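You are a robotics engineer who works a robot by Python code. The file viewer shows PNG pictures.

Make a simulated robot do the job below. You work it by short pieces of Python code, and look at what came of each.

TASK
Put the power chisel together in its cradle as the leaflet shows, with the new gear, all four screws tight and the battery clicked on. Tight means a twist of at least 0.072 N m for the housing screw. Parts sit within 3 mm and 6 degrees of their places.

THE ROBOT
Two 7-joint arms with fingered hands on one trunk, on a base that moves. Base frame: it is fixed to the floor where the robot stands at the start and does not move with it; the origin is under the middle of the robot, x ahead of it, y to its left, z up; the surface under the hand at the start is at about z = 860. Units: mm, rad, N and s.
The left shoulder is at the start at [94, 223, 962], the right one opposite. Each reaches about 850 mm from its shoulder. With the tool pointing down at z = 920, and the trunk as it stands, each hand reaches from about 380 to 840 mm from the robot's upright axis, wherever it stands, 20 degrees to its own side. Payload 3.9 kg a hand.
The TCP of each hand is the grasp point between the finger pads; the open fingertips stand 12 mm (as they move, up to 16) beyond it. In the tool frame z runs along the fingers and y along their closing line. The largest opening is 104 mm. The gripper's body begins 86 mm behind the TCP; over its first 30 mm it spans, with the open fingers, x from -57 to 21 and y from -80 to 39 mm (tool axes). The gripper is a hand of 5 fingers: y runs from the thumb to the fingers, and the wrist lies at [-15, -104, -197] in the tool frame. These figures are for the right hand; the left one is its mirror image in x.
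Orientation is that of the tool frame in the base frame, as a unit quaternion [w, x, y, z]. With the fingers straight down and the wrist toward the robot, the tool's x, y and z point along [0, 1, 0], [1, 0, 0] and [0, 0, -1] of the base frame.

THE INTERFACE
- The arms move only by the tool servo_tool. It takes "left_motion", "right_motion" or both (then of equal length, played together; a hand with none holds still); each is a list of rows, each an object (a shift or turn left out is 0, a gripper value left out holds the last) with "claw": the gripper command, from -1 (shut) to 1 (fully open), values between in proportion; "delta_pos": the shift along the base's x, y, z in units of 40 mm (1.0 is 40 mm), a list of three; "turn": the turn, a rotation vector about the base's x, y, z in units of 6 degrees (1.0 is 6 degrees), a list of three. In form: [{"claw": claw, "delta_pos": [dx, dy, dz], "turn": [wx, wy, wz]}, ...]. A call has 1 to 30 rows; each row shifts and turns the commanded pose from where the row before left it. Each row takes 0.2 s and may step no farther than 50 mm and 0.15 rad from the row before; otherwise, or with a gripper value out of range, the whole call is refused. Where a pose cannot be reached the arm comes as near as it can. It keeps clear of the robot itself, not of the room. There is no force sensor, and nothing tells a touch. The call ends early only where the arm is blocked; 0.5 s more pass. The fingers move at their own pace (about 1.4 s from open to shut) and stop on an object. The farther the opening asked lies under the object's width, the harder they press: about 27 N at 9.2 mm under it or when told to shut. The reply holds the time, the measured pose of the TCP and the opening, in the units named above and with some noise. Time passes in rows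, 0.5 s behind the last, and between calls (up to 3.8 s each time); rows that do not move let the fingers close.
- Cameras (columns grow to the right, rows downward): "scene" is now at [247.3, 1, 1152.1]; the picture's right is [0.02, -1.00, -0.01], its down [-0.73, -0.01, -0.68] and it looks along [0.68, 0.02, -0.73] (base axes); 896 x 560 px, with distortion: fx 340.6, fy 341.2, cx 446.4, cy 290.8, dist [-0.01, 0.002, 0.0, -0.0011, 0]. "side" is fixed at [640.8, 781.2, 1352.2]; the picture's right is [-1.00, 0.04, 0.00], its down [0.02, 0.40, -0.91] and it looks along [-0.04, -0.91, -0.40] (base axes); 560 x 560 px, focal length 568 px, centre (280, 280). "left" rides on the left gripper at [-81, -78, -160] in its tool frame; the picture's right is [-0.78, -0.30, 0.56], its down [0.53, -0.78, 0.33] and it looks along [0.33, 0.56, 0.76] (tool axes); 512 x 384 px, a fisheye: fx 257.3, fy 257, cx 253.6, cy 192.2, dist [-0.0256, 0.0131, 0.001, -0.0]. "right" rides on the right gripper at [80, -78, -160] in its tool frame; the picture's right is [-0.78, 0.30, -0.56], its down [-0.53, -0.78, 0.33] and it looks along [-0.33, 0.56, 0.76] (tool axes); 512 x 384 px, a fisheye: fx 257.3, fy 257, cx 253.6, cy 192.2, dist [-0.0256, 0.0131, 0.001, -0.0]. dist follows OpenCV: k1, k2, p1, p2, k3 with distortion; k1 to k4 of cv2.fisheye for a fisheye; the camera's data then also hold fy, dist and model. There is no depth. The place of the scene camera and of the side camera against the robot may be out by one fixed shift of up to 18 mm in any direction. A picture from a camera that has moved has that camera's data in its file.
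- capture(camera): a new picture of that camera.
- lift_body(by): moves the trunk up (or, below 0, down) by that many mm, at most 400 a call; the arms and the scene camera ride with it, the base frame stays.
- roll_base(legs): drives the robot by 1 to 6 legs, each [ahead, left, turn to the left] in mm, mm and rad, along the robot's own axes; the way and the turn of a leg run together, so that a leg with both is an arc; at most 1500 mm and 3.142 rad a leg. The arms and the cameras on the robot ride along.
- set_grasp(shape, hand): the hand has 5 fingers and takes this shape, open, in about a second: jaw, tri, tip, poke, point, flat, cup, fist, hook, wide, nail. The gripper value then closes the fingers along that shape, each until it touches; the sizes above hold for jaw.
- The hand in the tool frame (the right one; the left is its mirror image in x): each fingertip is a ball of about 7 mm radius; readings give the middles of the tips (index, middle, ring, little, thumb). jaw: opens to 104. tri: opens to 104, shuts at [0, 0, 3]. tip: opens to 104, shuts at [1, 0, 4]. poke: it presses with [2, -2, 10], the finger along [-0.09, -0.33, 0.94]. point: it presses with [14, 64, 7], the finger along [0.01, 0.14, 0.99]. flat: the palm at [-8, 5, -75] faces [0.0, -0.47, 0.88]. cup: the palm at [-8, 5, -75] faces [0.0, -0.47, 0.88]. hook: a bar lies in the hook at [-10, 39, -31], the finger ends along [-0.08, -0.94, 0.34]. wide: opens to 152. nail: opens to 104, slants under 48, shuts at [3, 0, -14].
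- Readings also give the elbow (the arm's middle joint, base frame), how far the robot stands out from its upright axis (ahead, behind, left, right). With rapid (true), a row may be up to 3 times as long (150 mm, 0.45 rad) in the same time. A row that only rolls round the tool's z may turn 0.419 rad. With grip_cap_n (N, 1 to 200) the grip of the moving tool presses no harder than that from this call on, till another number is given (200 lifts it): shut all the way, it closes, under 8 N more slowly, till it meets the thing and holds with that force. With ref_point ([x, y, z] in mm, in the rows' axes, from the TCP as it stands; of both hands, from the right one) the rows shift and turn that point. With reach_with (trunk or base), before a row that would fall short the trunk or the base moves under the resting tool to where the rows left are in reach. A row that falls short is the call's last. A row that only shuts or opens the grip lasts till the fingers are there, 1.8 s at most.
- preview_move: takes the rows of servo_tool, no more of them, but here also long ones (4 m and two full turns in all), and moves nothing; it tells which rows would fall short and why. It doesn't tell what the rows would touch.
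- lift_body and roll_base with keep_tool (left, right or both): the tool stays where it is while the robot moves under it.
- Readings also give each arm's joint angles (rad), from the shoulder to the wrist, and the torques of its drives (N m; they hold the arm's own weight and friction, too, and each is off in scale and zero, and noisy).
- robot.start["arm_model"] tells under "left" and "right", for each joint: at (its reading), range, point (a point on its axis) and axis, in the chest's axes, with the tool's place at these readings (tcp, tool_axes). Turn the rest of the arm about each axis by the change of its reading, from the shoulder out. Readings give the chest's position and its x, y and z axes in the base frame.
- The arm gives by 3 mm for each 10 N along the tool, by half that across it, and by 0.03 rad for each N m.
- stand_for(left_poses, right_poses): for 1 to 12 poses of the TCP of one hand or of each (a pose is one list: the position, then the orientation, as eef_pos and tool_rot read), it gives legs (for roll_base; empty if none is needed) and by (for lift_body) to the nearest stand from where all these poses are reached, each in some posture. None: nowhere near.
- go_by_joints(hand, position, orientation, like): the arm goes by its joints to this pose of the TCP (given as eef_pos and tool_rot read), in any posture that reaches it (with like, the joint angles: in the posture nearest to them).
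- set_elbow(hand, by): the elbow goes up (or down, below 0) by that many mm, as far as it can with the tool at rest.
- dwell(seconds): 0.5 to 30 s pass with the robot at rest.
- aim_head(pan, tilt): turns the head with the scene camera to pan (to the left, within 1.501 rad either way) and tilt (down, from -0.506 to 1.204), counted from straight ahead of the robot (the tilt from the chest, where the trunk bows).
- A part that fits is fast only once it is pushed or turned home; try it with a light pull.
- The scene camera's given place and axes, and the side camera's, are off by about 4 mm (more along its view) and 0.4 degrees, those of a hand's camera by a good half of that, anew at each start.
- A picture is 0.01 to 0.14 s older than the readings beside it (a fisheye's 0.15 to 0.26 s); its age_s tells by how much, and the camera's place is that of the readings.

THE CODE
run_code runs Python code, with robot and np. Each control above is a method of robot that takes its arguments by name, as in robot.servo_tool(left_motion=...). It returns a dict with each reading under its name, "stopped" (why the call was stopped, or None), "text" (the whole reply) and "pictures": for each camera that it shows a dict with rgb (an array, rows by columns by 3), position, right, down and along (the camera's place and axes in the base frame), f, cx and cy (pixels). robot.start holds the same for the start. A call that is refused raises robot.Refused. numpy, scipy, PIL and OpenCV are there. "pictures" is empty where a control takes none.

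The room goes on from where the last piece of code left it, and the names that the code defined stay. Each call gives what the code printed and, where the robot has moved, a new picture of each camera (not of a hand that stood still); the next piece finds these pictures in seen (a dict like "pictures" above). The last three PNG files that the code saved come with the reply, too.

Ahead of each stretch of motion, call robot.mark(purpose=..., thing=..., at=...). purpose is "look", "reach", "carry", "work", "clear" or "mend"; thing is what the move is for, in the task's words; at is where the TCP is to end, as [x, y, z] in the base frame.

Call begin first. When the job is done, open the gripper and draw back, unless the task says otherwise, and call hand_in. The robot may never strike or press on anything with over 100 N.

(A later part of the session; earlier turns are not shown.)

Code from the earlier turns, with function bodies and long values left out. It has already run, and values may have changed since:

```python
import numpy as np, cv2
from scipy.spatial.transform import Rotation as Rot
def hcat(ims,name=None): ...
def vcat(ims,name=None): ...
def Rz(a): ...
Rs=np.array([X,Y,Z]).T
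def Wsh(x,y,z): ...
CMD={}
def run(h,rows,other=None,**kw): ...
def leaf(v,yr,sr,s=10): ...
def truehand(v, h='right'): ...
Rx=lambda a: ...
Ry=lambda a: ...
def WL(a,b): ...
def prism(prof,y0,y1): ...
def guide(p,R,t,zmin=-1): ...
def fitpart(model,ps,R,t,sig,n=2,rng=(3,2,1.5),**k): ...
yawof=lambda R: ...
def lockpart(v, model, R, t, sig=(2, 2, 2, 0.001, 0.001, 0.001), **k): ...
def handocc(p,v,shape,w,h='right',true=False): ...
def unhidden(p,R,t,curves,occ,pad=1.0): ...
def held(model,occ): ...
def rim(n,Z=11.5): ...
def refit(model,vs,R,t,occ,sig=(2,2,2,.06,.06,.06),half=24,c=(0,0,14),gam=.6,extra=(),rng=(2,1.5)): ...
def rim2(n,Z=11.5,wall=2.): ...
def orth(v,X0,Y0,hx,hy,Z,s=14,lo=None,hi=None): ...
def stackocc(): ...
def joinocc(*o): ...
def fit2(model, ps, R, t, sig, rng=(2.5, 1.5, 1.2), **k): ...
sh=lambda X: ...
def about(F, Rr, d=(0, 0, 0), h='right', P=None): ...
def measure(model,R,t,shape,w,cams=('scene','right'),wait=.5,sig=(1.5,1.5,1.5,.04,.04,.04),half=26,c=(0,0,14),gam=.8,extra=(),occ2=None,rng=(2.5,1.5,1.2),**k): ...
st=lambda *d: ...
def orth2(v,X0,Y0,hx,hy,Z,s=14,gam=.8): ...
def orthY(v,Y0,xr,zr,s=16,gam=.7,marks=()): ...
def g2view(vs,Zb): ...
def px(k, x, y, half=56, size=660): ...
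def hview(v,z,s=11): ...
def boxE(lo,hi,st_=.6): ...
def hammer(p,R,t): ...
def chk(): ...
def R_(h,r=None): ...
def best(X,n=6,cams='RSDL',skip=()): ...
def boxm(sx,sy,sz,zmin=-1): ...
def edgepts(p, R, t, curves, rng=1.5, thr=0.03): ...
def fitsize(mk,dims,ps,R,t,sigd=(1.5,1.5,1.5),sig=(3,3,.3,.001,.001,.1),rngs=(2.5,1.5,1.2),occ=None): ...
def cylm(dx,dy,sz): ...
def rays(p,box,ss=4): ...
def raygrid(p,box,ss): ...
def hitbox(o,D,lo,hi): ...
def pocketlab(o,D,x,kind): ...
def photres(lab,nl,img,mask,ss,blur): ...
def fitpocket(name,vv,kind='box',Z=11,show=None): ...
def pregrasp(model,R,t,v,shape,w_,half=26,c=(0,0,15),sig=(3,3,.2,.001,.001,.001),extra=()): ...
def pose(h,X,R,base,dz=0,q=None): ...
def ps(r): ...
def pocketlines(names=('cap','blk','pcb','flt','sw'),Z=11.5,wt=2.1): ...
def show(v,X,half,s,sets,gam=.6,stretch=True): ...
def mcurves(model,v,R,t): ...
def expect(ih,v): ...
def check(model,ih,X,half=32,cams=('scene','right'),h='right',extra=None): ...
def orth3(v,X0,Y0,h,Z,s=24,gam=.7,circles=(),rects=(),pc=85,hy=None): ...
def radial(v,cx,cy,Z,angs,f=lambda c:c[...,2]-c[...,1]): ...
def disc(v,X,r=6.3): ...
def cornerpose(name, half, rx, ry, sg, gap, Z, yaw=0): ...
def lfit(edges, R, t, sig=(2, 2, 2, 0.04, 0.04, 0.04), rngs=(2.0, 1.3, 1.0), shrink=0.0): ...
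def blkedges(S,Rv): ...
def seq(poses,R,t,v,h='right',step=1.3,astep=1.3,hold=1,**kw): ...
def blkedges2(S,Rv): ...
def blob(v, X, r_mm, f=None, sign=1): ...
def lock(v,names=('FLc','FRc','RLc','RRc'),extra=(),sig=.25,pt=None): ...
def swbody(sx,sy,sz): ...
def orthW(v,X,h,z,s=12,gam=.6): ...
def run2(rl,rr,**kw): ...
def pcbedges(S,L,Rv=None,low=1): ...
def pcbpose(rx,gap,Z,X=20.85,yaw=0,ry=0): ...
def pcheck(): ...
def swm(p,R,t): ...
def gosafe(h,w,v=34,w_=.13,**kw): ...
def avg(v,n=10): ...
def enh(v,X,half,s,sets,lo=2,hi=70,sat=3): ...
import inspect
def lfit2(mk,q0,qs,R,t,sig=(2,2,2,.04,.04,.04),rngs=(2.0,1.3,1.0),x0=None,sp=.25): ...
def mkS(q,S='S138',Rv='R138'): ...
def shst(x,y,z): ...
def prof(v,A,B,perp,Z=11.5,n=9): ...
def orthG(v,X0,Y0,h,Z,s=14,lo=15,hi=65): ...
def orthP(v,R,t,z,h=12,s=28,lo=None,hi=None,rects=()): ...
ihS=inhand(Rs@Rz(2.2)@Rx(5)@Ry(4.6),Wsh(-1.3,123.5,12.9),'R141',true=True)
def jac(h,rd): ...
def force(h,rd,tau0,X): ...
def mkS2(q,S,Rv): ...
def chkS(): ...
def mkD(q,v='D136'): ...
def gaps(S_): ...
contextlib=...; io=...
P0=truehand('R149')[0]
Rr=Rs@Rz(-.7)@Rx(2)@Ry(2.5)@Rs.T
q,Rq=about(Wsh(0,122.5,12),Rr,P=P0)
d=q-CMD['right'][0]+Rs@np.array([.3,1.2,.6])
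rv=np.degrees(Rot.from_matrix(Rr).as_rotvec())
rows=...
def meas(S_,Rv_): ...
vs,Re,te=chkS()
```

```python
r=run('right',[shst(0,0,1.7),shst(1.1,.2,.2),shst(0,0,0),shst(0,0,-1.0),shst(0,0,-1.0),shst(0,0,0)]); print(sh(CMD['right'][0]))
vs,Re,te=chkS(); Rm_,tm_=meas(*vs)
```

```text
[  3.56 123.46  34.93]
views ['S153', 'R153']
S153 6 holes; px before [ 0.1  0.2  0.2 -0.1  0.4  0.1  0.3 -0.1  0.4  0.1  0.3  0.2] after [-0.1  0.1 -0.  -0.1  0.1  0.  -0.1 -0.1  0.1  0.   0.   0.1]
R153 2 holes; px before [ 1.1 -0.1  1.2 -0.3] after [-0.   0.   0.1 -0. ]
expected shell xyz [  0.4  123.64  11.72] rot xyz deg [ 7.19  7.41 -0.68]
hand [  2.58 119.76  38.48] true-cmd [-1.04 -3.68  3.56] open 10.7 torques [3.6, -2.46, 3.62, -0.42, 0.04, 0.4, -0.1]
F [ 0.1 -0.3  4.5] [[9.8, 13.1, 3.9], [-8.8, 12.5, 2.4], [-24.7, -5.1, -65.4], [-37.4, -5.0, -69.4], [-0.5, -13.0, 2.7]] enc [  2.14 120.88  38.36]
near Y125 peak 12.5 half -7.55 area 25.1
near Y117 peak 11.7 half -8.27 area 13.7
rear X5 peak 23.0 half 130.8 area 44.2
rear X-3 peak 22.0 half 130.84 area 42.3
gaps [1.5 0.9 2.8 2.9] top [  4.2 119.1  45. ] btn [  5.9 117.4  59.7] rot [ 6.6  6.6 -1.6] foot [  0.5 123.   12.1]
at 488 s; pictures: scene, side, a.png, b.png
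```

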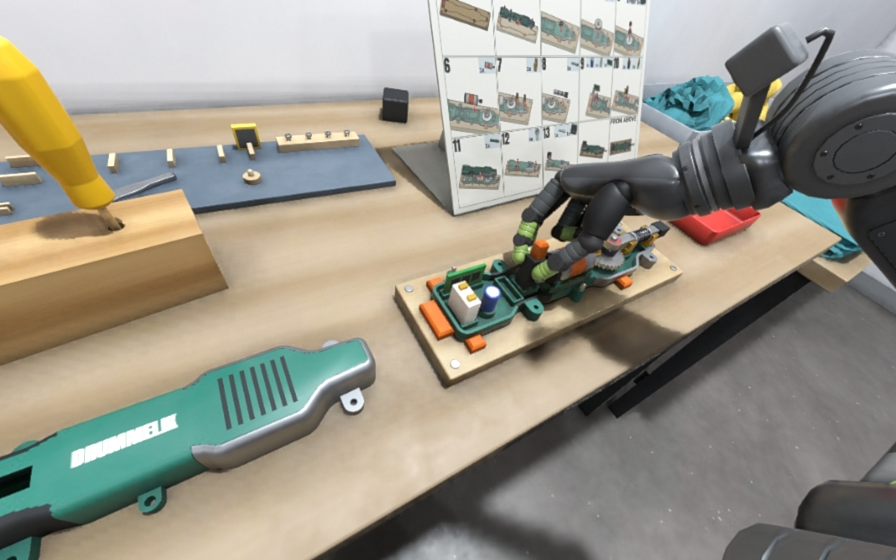

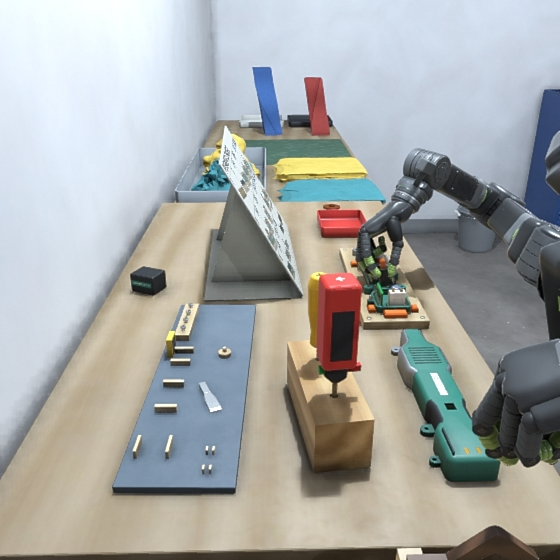

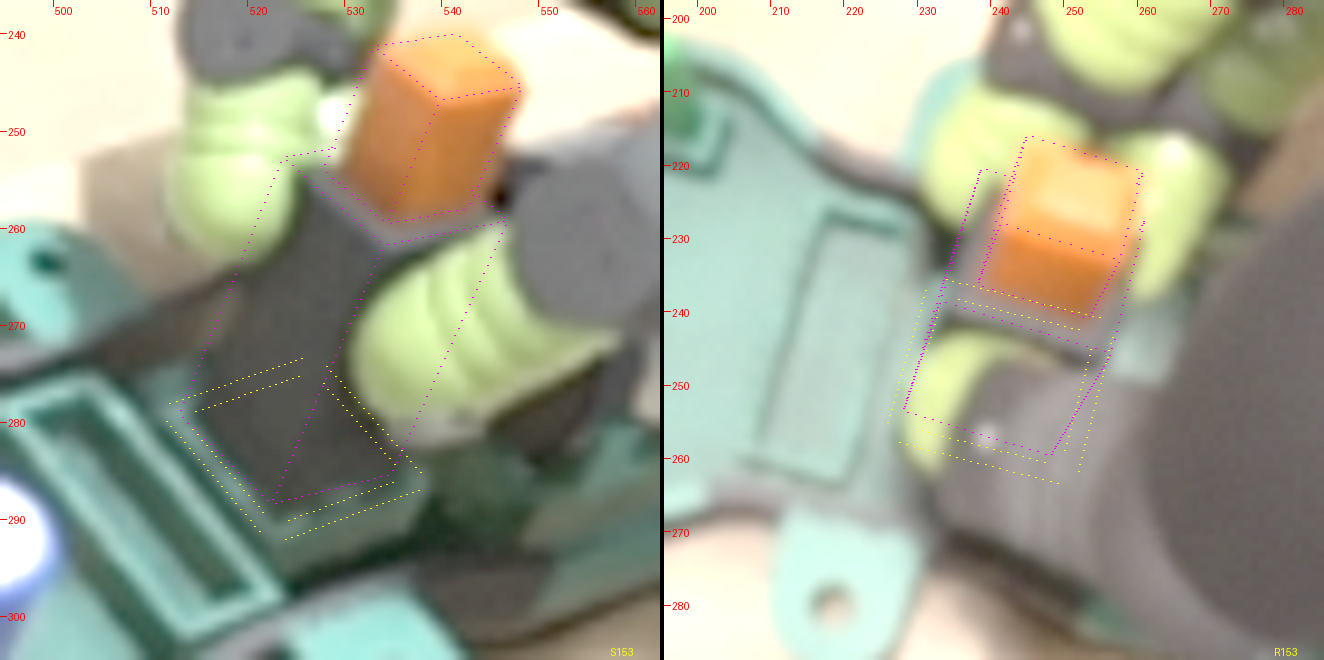

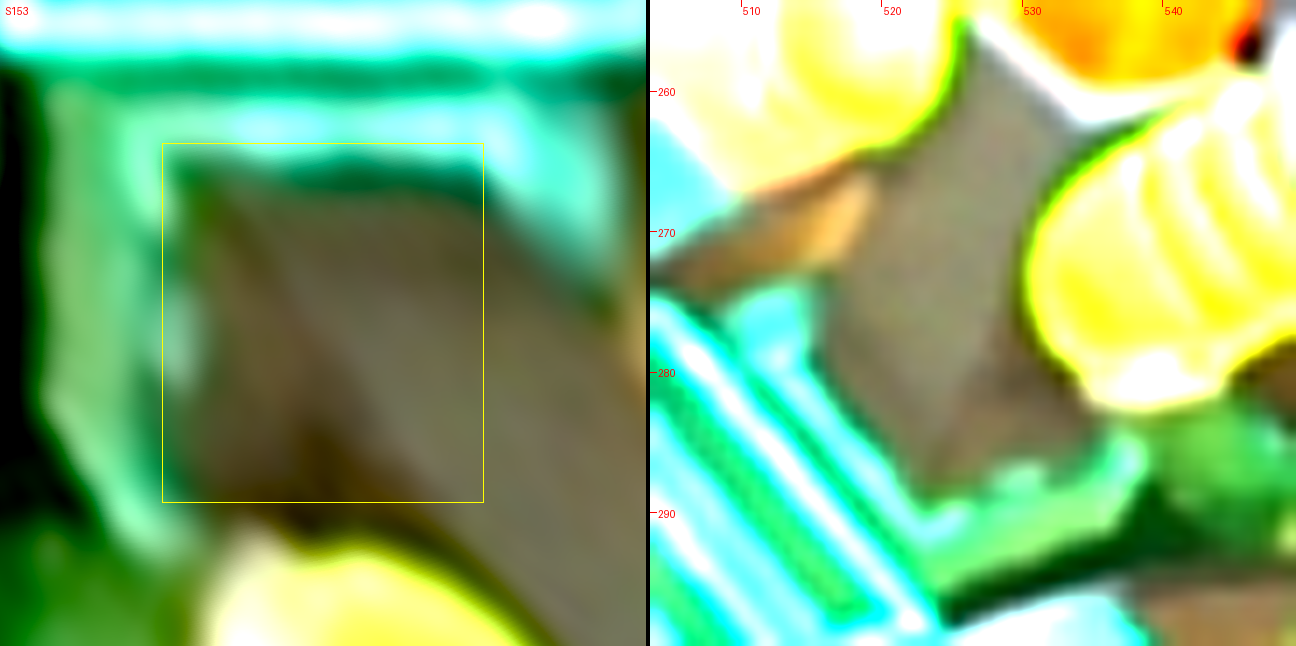

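```python
r=run('right',[shst(0,0,2.0),shst(1.2,.1,.3),shst(0,0,0)]); print(sh(CMD['right'][0]))
vs,Re,te=chkS(); Rm_,tm_=meas(*vs)
```

```text
[  4.76 123.56  37.23]
views ['S154', 'R154']
S154 6 holes; px before [ 0.3  0.3  0.4 -0.   0.4  0.2  0.3  0.1  0.4  0.2  0.4  0.2] after [-0.   0.1  0.1 -0.2  0.   0.1 -0.1 -0.1  0.  -0.   0.1  0.1]
R154 2 holes; px before [0.3 0.7 0.6 0.6] after [-0.1  0.   0.1  0. ]
expected shell xyz [  1.47 124.12  11.18] rot xyz deg [ 7.24  7.59 -0.61]
hand [  3.74 120.22  37.94] true-cmd [-1.08 -3.32  0.71] open 10.6 torques [4.94, -2.5, 5.23, -1.12, 0.01, 1.16, -0.02]
F [-0.4 -0.2 -0.3] [[9.8, 13.1, 3.9], [-8.8, 12.5, 2.4], [-24.7, -5.1, -65.4], [-37.4, -5.0, -69.4], [-0.5, -13.0, 2.7]] enc [  4.25 120.93  37.97]
near Y125 peak 12.8 half -7.01 area 34.4
near Y117 peak 12.5 half -7.8 area 20.6
rear X5 peak 26.1 half 130.83 area 53.5
rear X-3 peak 23.1 half 130.82 area 47.1
gaps [2.3 1.4 2.9 2.9] top [  5.  119.2  45.2] btn [  6.6 117.5  59.9] rot [ 6.6  6.3 -1.3] foot [  1.3 123.1  12.2]
at 489 s; pictures: scene, side, a.png, b.png
```

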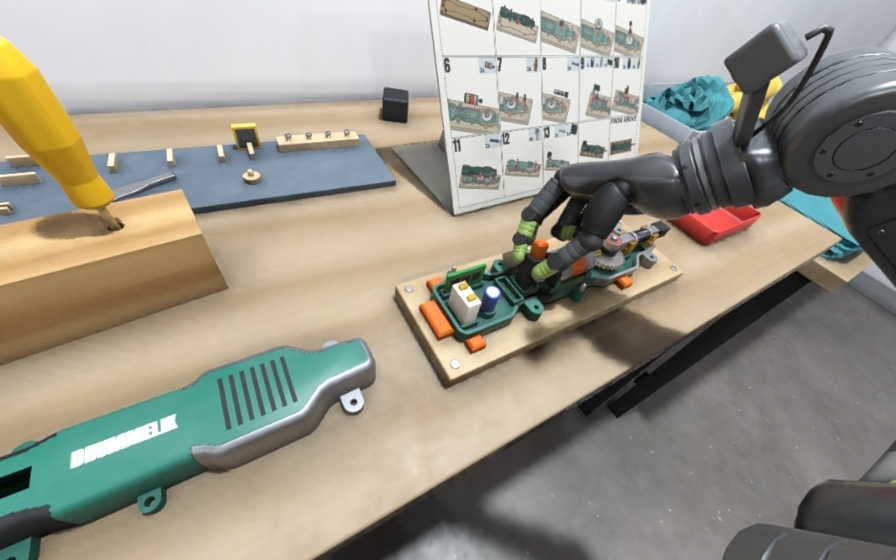

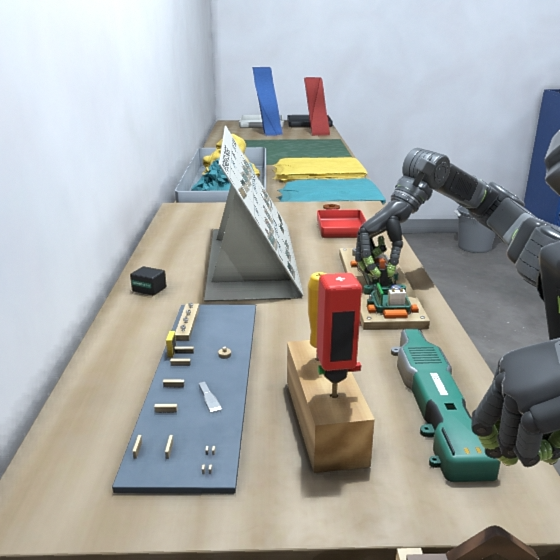

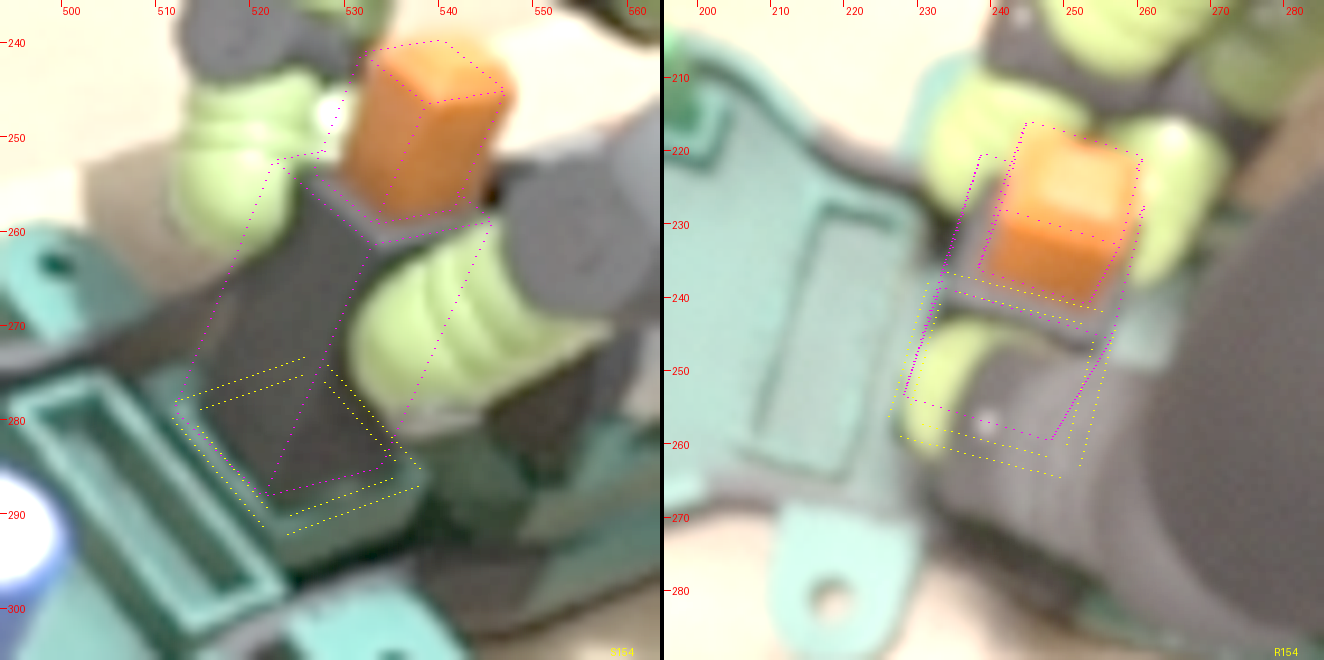

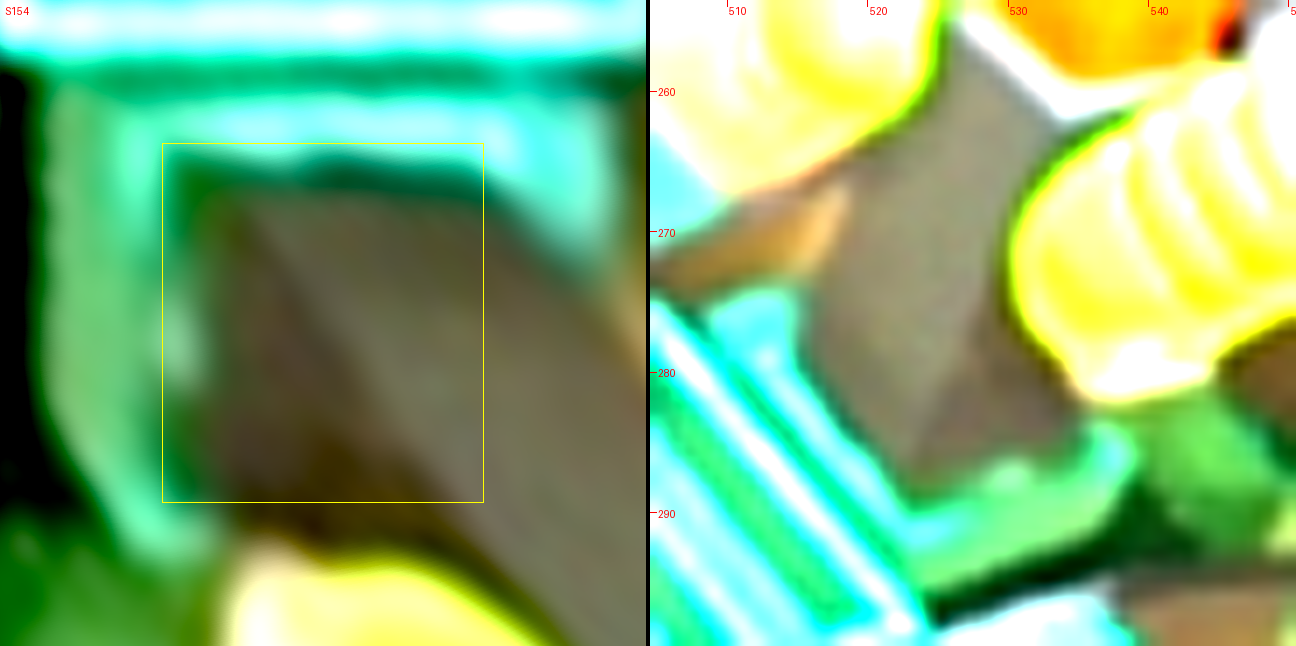

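```python
r=run('right',[shst(-.2,0,-1.2),shst(-.2,0,-1.3),shst(0,0,0)]); print(sh(CMD['right'][0]))
vs,Re,te=chkS(); Rm_,tm_=meas(*vs)
```

```text
[  4.36 123.56  34.73]
views ['S155', 'R155']
S155 6 holes; px before [ 0.3  0.3  0.3 -0.1  0.5  0.2  0.3 -0.   0.5  0.2  0.4  0.2] after [-0.   0.2  0.  -0.2  0.1  0.1 -0.1 -0.1  0.1  0.   0.   0.1]
R155 2 holes; px before [ 0.2 -0.   0.5 -0.2] after [-0.1  0.   0.1 -0. ]
expected shell xyz [  0.78 123.87  11.25] rot xyz deg [ 7.19  7.43 -0.71]
hand [  2.97 119.99  38.01] true-cmd [-1.46 -3.55  3.28] open 10.7 torques [4.0, -2.47, 3.8, -0.31, 0.15, 0.58, -0.09]
F [ 0.2 -0.8  3.7] [[9.0, 11.9, 4.0], [-8.8, 12.5, 2.4], [-24.7, -5.1, -65.4], [-37.4, -5.0, -69.4], [-0.5, -13.0, 2.7]] enc [  2.9  120.51  37.66]
near Y125 peak 12.3 half -7.06 area 32.3
near Y117 peak 12.9 half -8.21 area 16.3
rear X5 peak 22.6 half 130.89 area 42.4
rear X-3 peak 22.1 half 130.94 area 43.8
gaps [1.9 1.1 2.7 2.6] top [  4.1 119.   44.7] btn [  5.3 116.9  59.4] rot [ 8.1  4.8 -1.4] foot [  1.4 123.7  11.7]
at 490 s; pictures: scene, side, a.png, b.png
```

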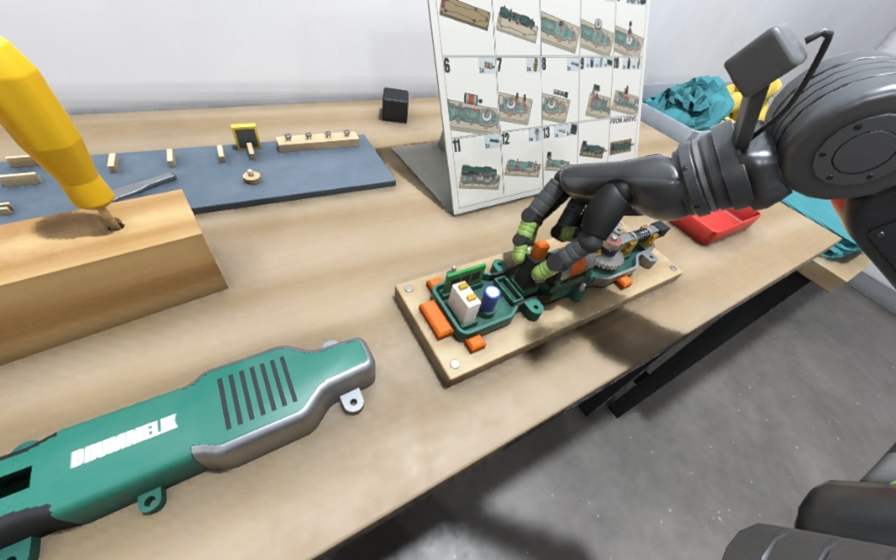

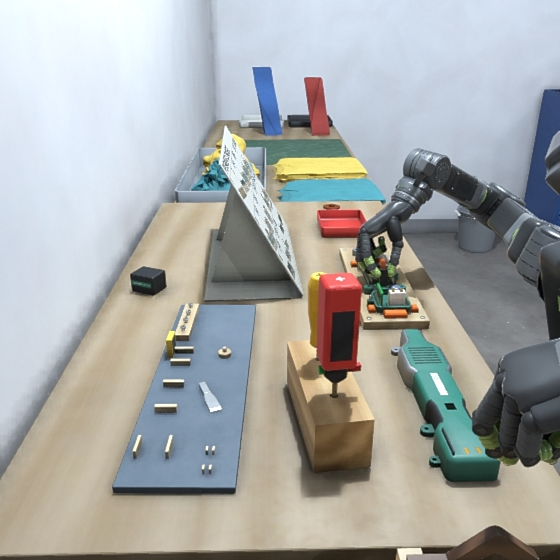

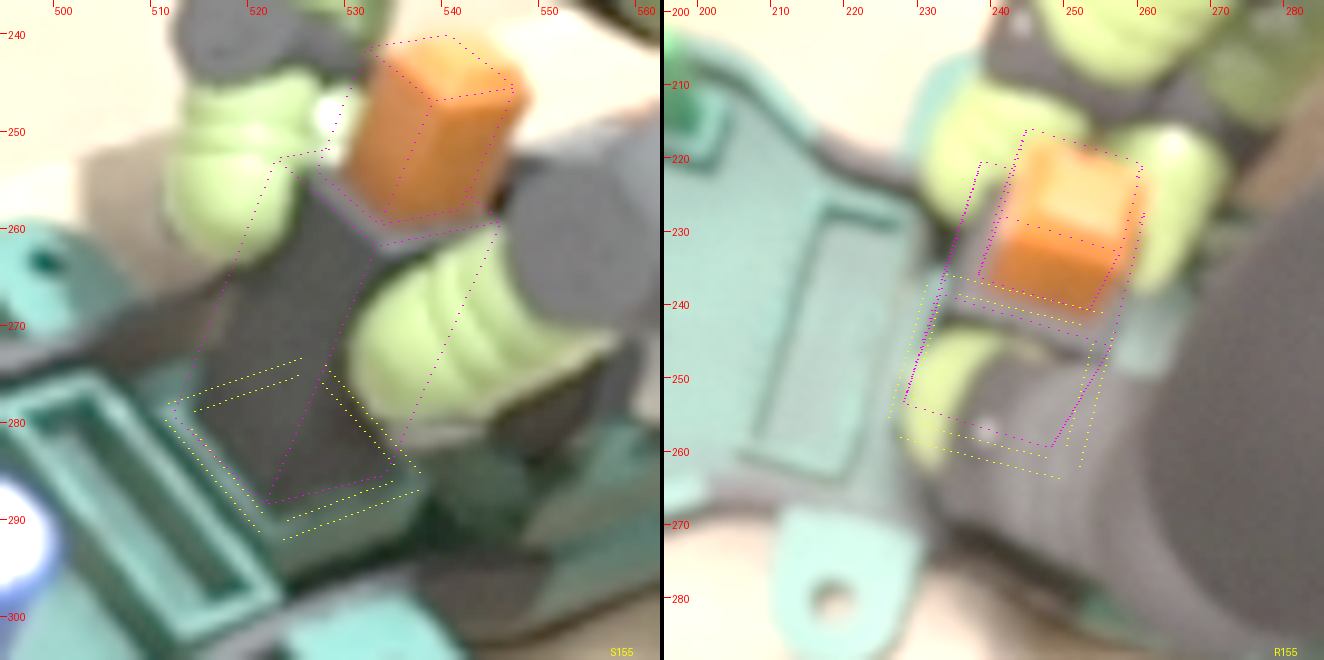

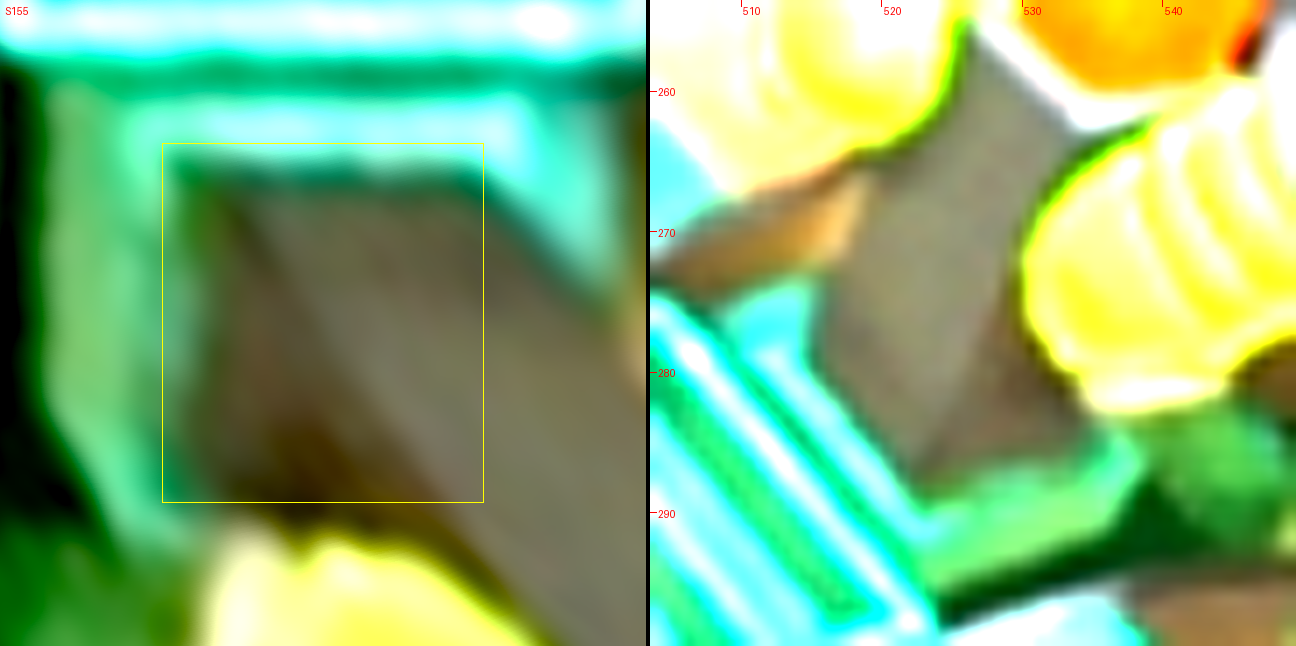

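```python
P0=truehand('R155')[0]
Rr=Rs@Rz(1.7)@Rs.T
q,Rq=about(Wsh(0,122.7,12),Rr,P=P0); d=q-CMD['right'][0]+Rs@np.array([-.2,0,.2]); rv=np.degrees(Rot.from_matrix(Rr).as_rotvec())
rows=[shst(0,0,2.0)]+[{'delta_pos':[float(x) for x in d/80],'turn':[float(x) for x in rv/12]}]*2+[shst(0,0,0)]
r=run('right',rows); print(sh(CMD['right'][0]))
vs,Re,te=chkS(); Rm_,tm_=meas(*vs)
```

```text
[  4.24 123.65  36.93]
views ['S156', 'R156']
S156 6 holes; px before [ 0.3  0.3  0.3 -0.1  0.4  0.2  0.3  0.1  0.4  0.1  0.4  0.2] after [ 0.   0.1  0.  -0.2  0.   0.1 -0.1 -0.   0.  -0.   0.1  0.1]
R156 2 holes; px before [-0.7  1.  -0.4  0.9] after [-0.1  0.   0.1  0. ]
expected shell xyz [  1.4  123.64  12.05] rot xyz deg [7.11 7.75 1.  ]
hand [  3.81 119.81  38.81] true-cmd [-0.5  -3.83  1.88] open 10.3 torques [5.49, -2.36, 5.1, -1.21, 0.08, 1.04, -0.06]
F [ 0.5  0.4 -0.9] [[9.0, 11.9, 4.0], [-8.8, 12.5, 2.4], [-24.7, -5.1, -65.4], [-37.4, -5.0, -69.4], [-0.5, -13.0, 2.7]] enc [  4.99 119.76  38.64]
near Y125 peak 13.5 half -6.78 area 38.4
near Y117 peak 13.0 half -7.68 area 22.2
rear X5 peak 23.2 half 130.75 area 48.2
rear X-3 peak 22.3 half 130.65 area 49.3
gaps [2.7 1.8 3.  3.3] top [  5.2 118.9  44.7] btn [  6.7 117.2  59.4] rot [6.5 5.8 0.2] foot [  1.8 122.7  11.7]
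at 492 s; pictures: scene, side, a.png, b.png
```

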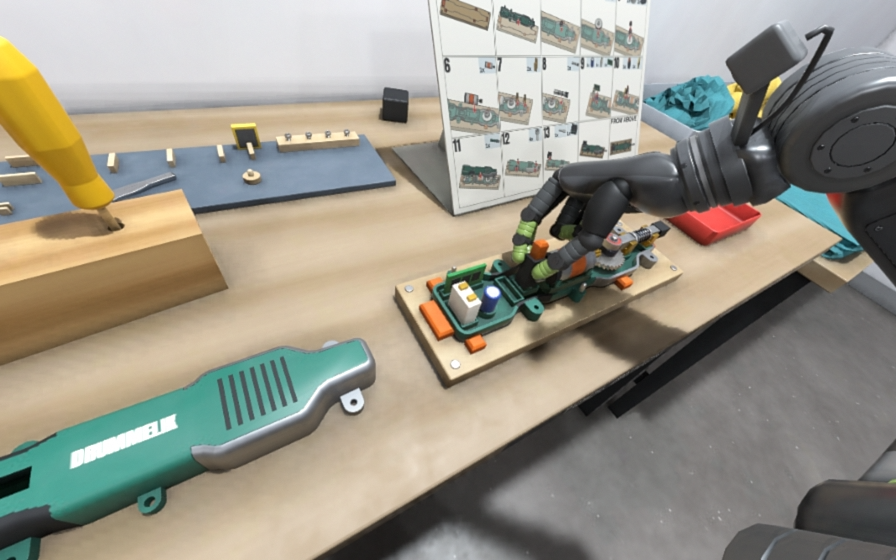

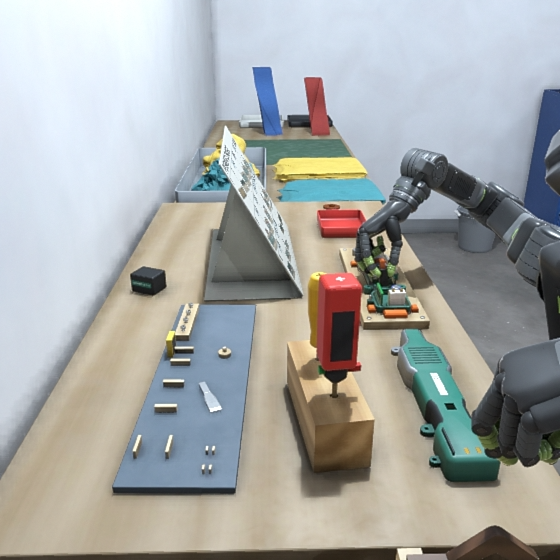

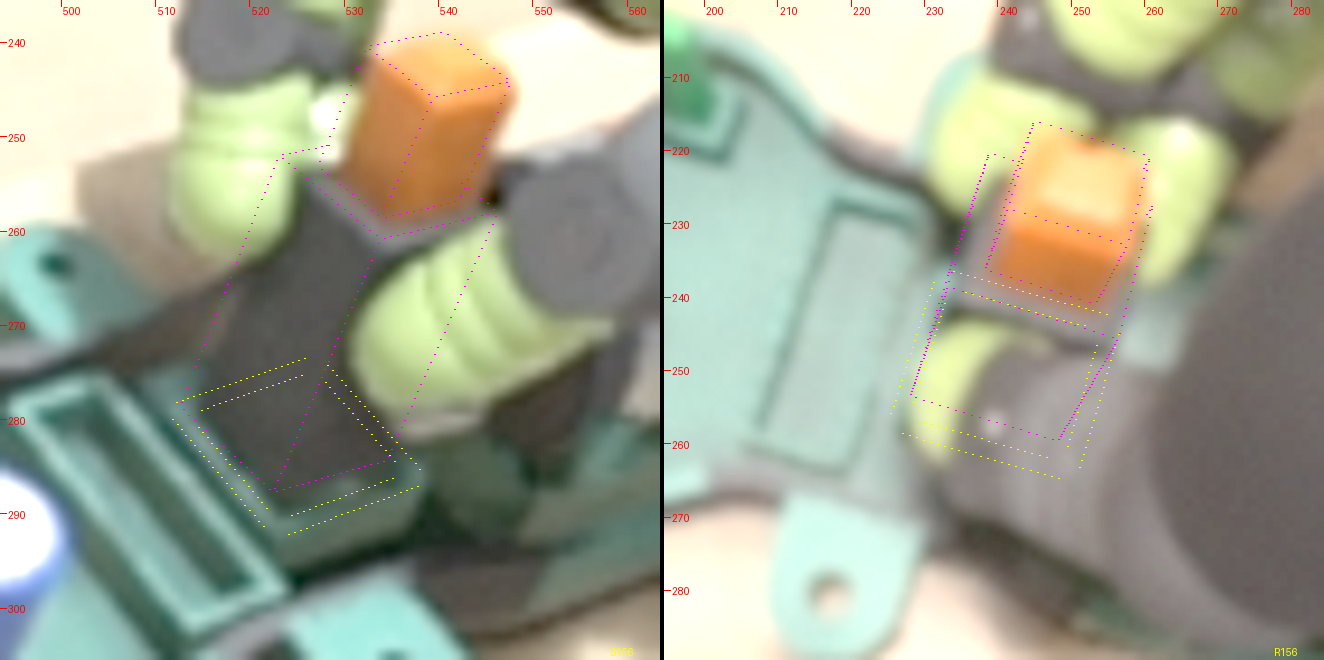

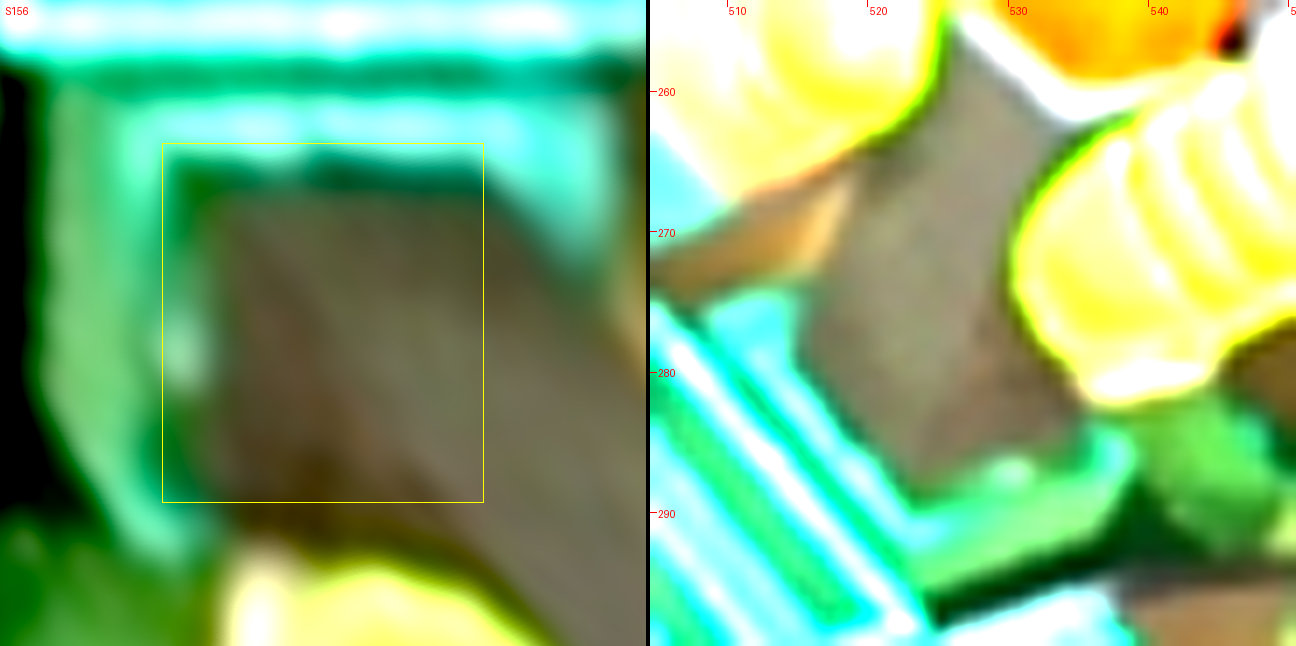

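```python
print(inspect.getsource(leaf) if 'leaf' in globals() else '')
ims=[leaf(v,(-380,-520),(25,-55),6) for v in ('S14','S2')]
vcat(ims,'a.png')
ims=[leaf(v,(-380,-520),(25,-55),6) for v in ('R156','S156')]
vcat(ims,'b.png')
```

```text
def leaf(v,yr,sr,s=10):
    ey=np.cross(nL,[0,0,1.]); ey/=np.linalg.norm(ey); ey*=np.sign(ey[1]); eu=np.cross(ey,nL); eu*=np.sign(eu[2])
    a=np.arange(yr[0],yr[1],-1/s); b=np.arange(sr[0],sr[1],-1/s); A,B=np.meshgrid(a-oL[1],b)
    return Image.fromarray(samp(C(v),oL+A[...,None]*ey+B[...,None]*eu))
at 492 s; pictures: a.png, b.png
```

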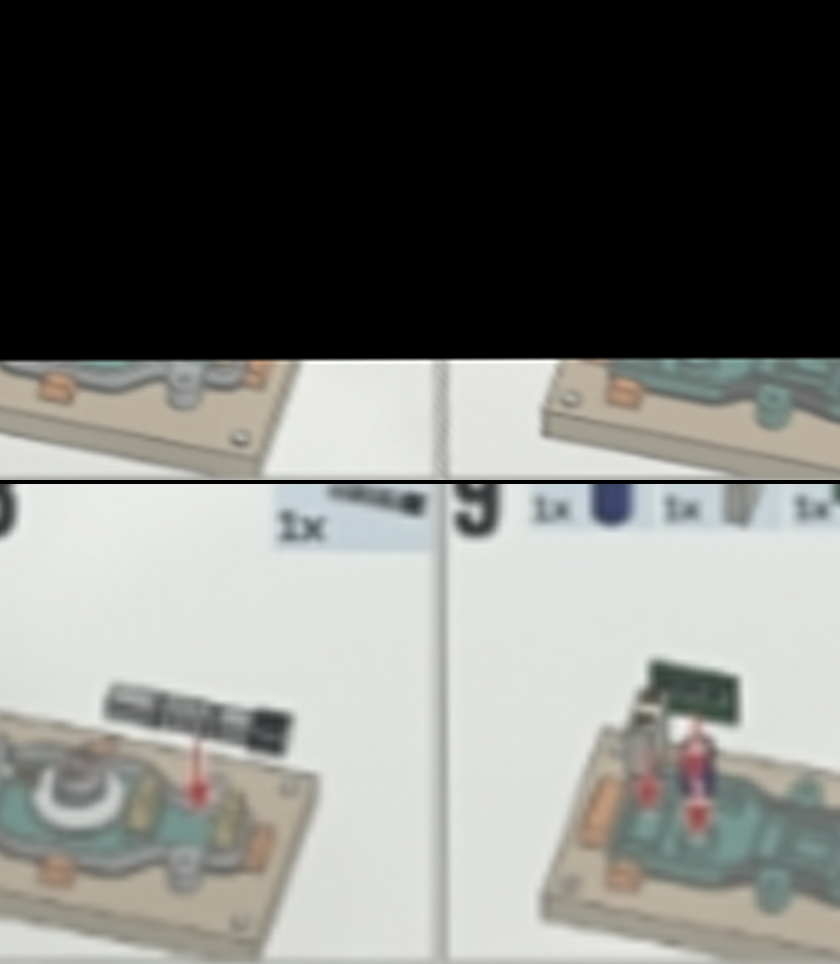

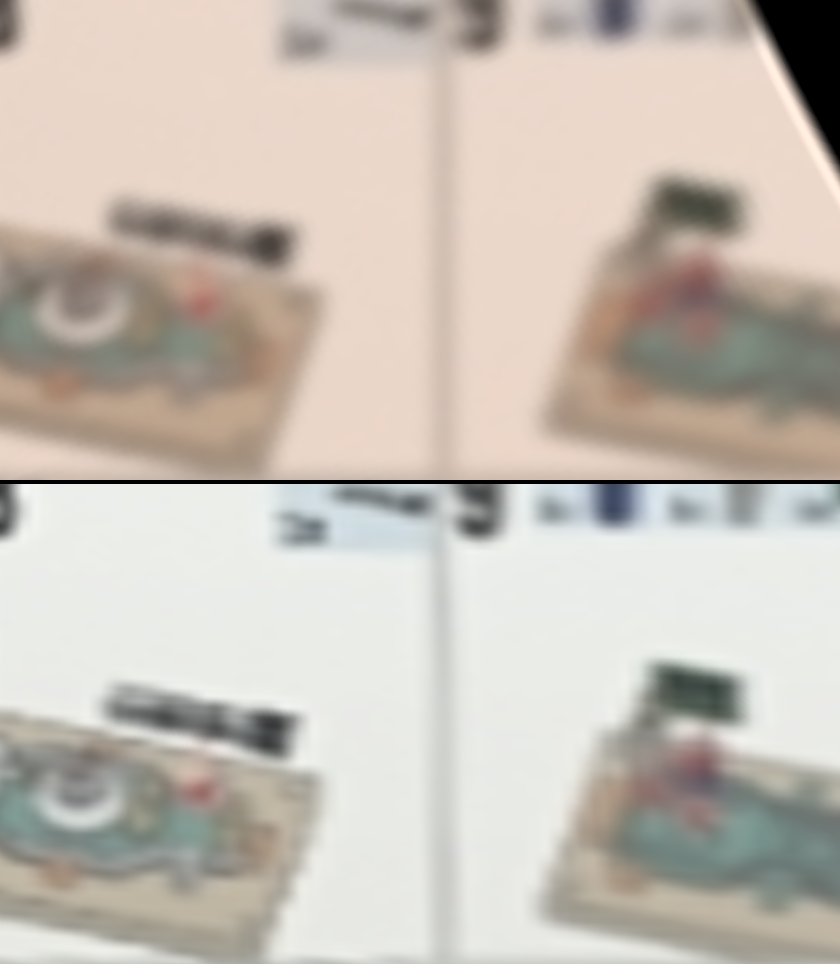

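```python
hcat([leaf('S2',(-525,-625),(40,-55),8)],'a.png')
vcat([leaf('S14',(-205,-420),(-55,-150),6),leaf('S14',(-410,-625),(-55,-150),6)],'b.png')
```

```text
at 492 s; pictures: a.png, b.png
```

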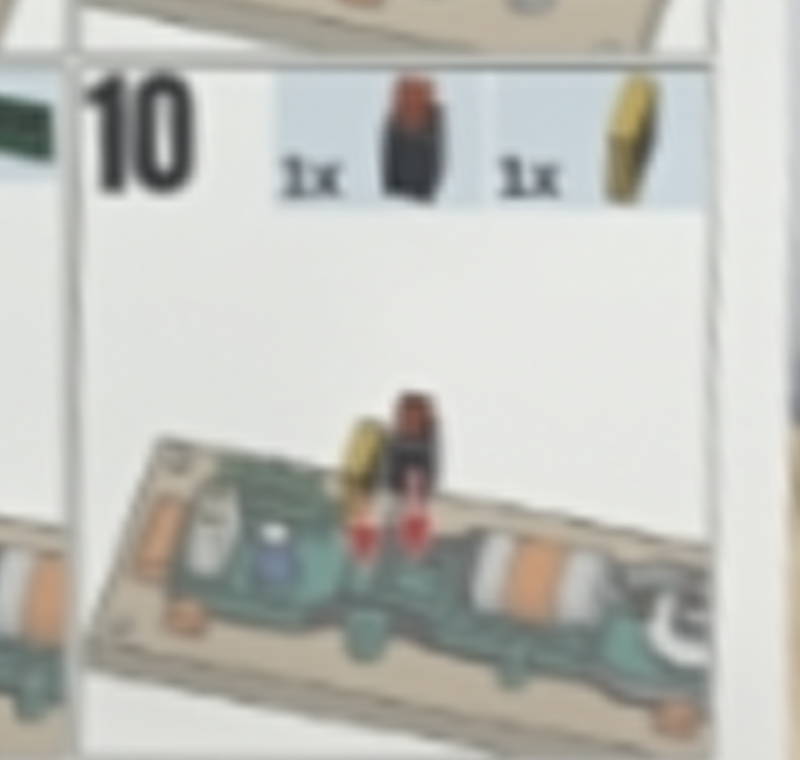

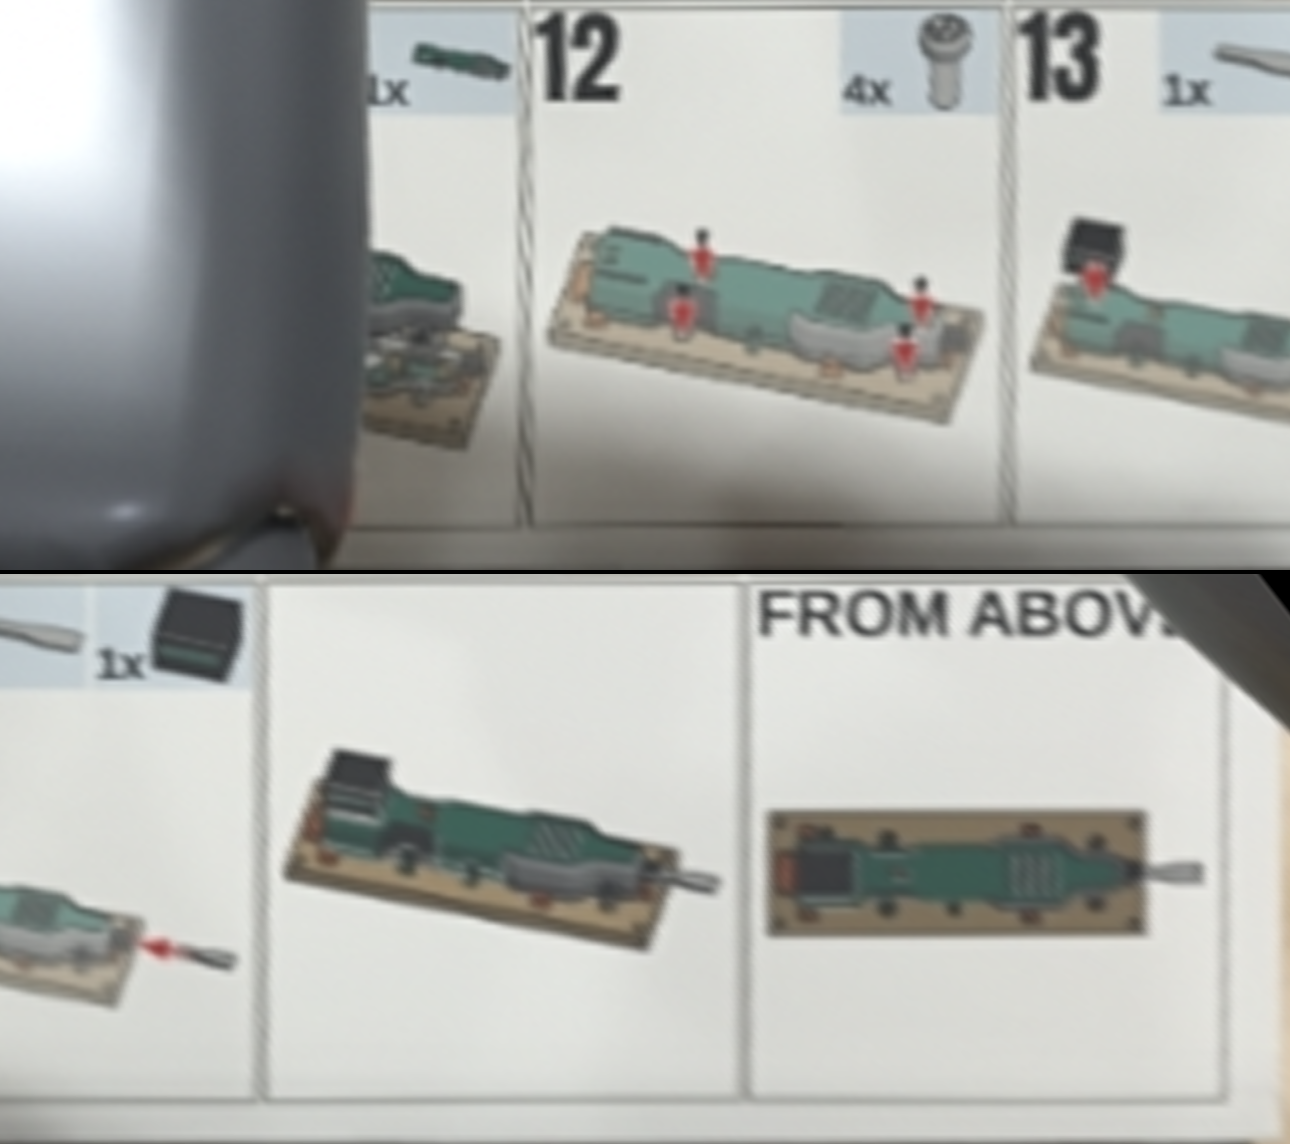

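```python
r=run('right',[shst(-.1,0,-1.2),shst(0,0,-1.3),shst(0,0,0)]); print(sh(CMD['right'][0]))
vs,Re,te=chkS(); Rm_,tm_=meas(*vs)
```

```text
[  4.14 123.65  34.43]
views ['S157', 'R157']
S157 6 holes; px before [ 0.3  0.3  0.4 -0.2  0.5  0.2  0.3  0.   0.5  0.1  0.3  0.2] after [ 0.   0.2  0.1 -0.3  0.1  0.1 -0.1 -0.1  0.1  0.  -0.1  0.1]
R157 2 holes; px before [-0.2  0.7  0.1  0.6] after [-0.1  0.   0.1 -0. ]
expected shell xyz [  1.11 123.5   10.88] rot xyz deg [7.17 7.57 0.96]
hand [  3.43 119.65  37.64] true-cmd [-0.78 -3.99  3.21] open 10.3 torques [3.56, -2.51, 3.39, -0.01, 0.14, 0.31, -0.11]
F [ 0.6 -0.8  5.2] [[9.0, 11.9, 4.0], [-8.8, 12.5, 2.4], [-24.7, -5.1, -65.4], [-37.4, -5.0, -69.4], [-0.1, -13.7, 3.3]] enc [  4.13 119.97  37.49]
near Y125 peak 12.2 half -7.11 area 29.0
near Y117 peak 14.8 half -8.01 area 20.5
rear X5 peak 22.5 half 130.67 area 49.6
rear X-3 peak 24.0 half 130.88 area 44.6
gaps [1.9 1.3 3.  3. ] top [  4.1 118.7  44.4] btn [  5.2 116.5  59.1] rot [8.3 4.1 0.1] foot [  1.8 123.5  11.5]
at 493 s; pictures: scene, side, a.png, b.png
```

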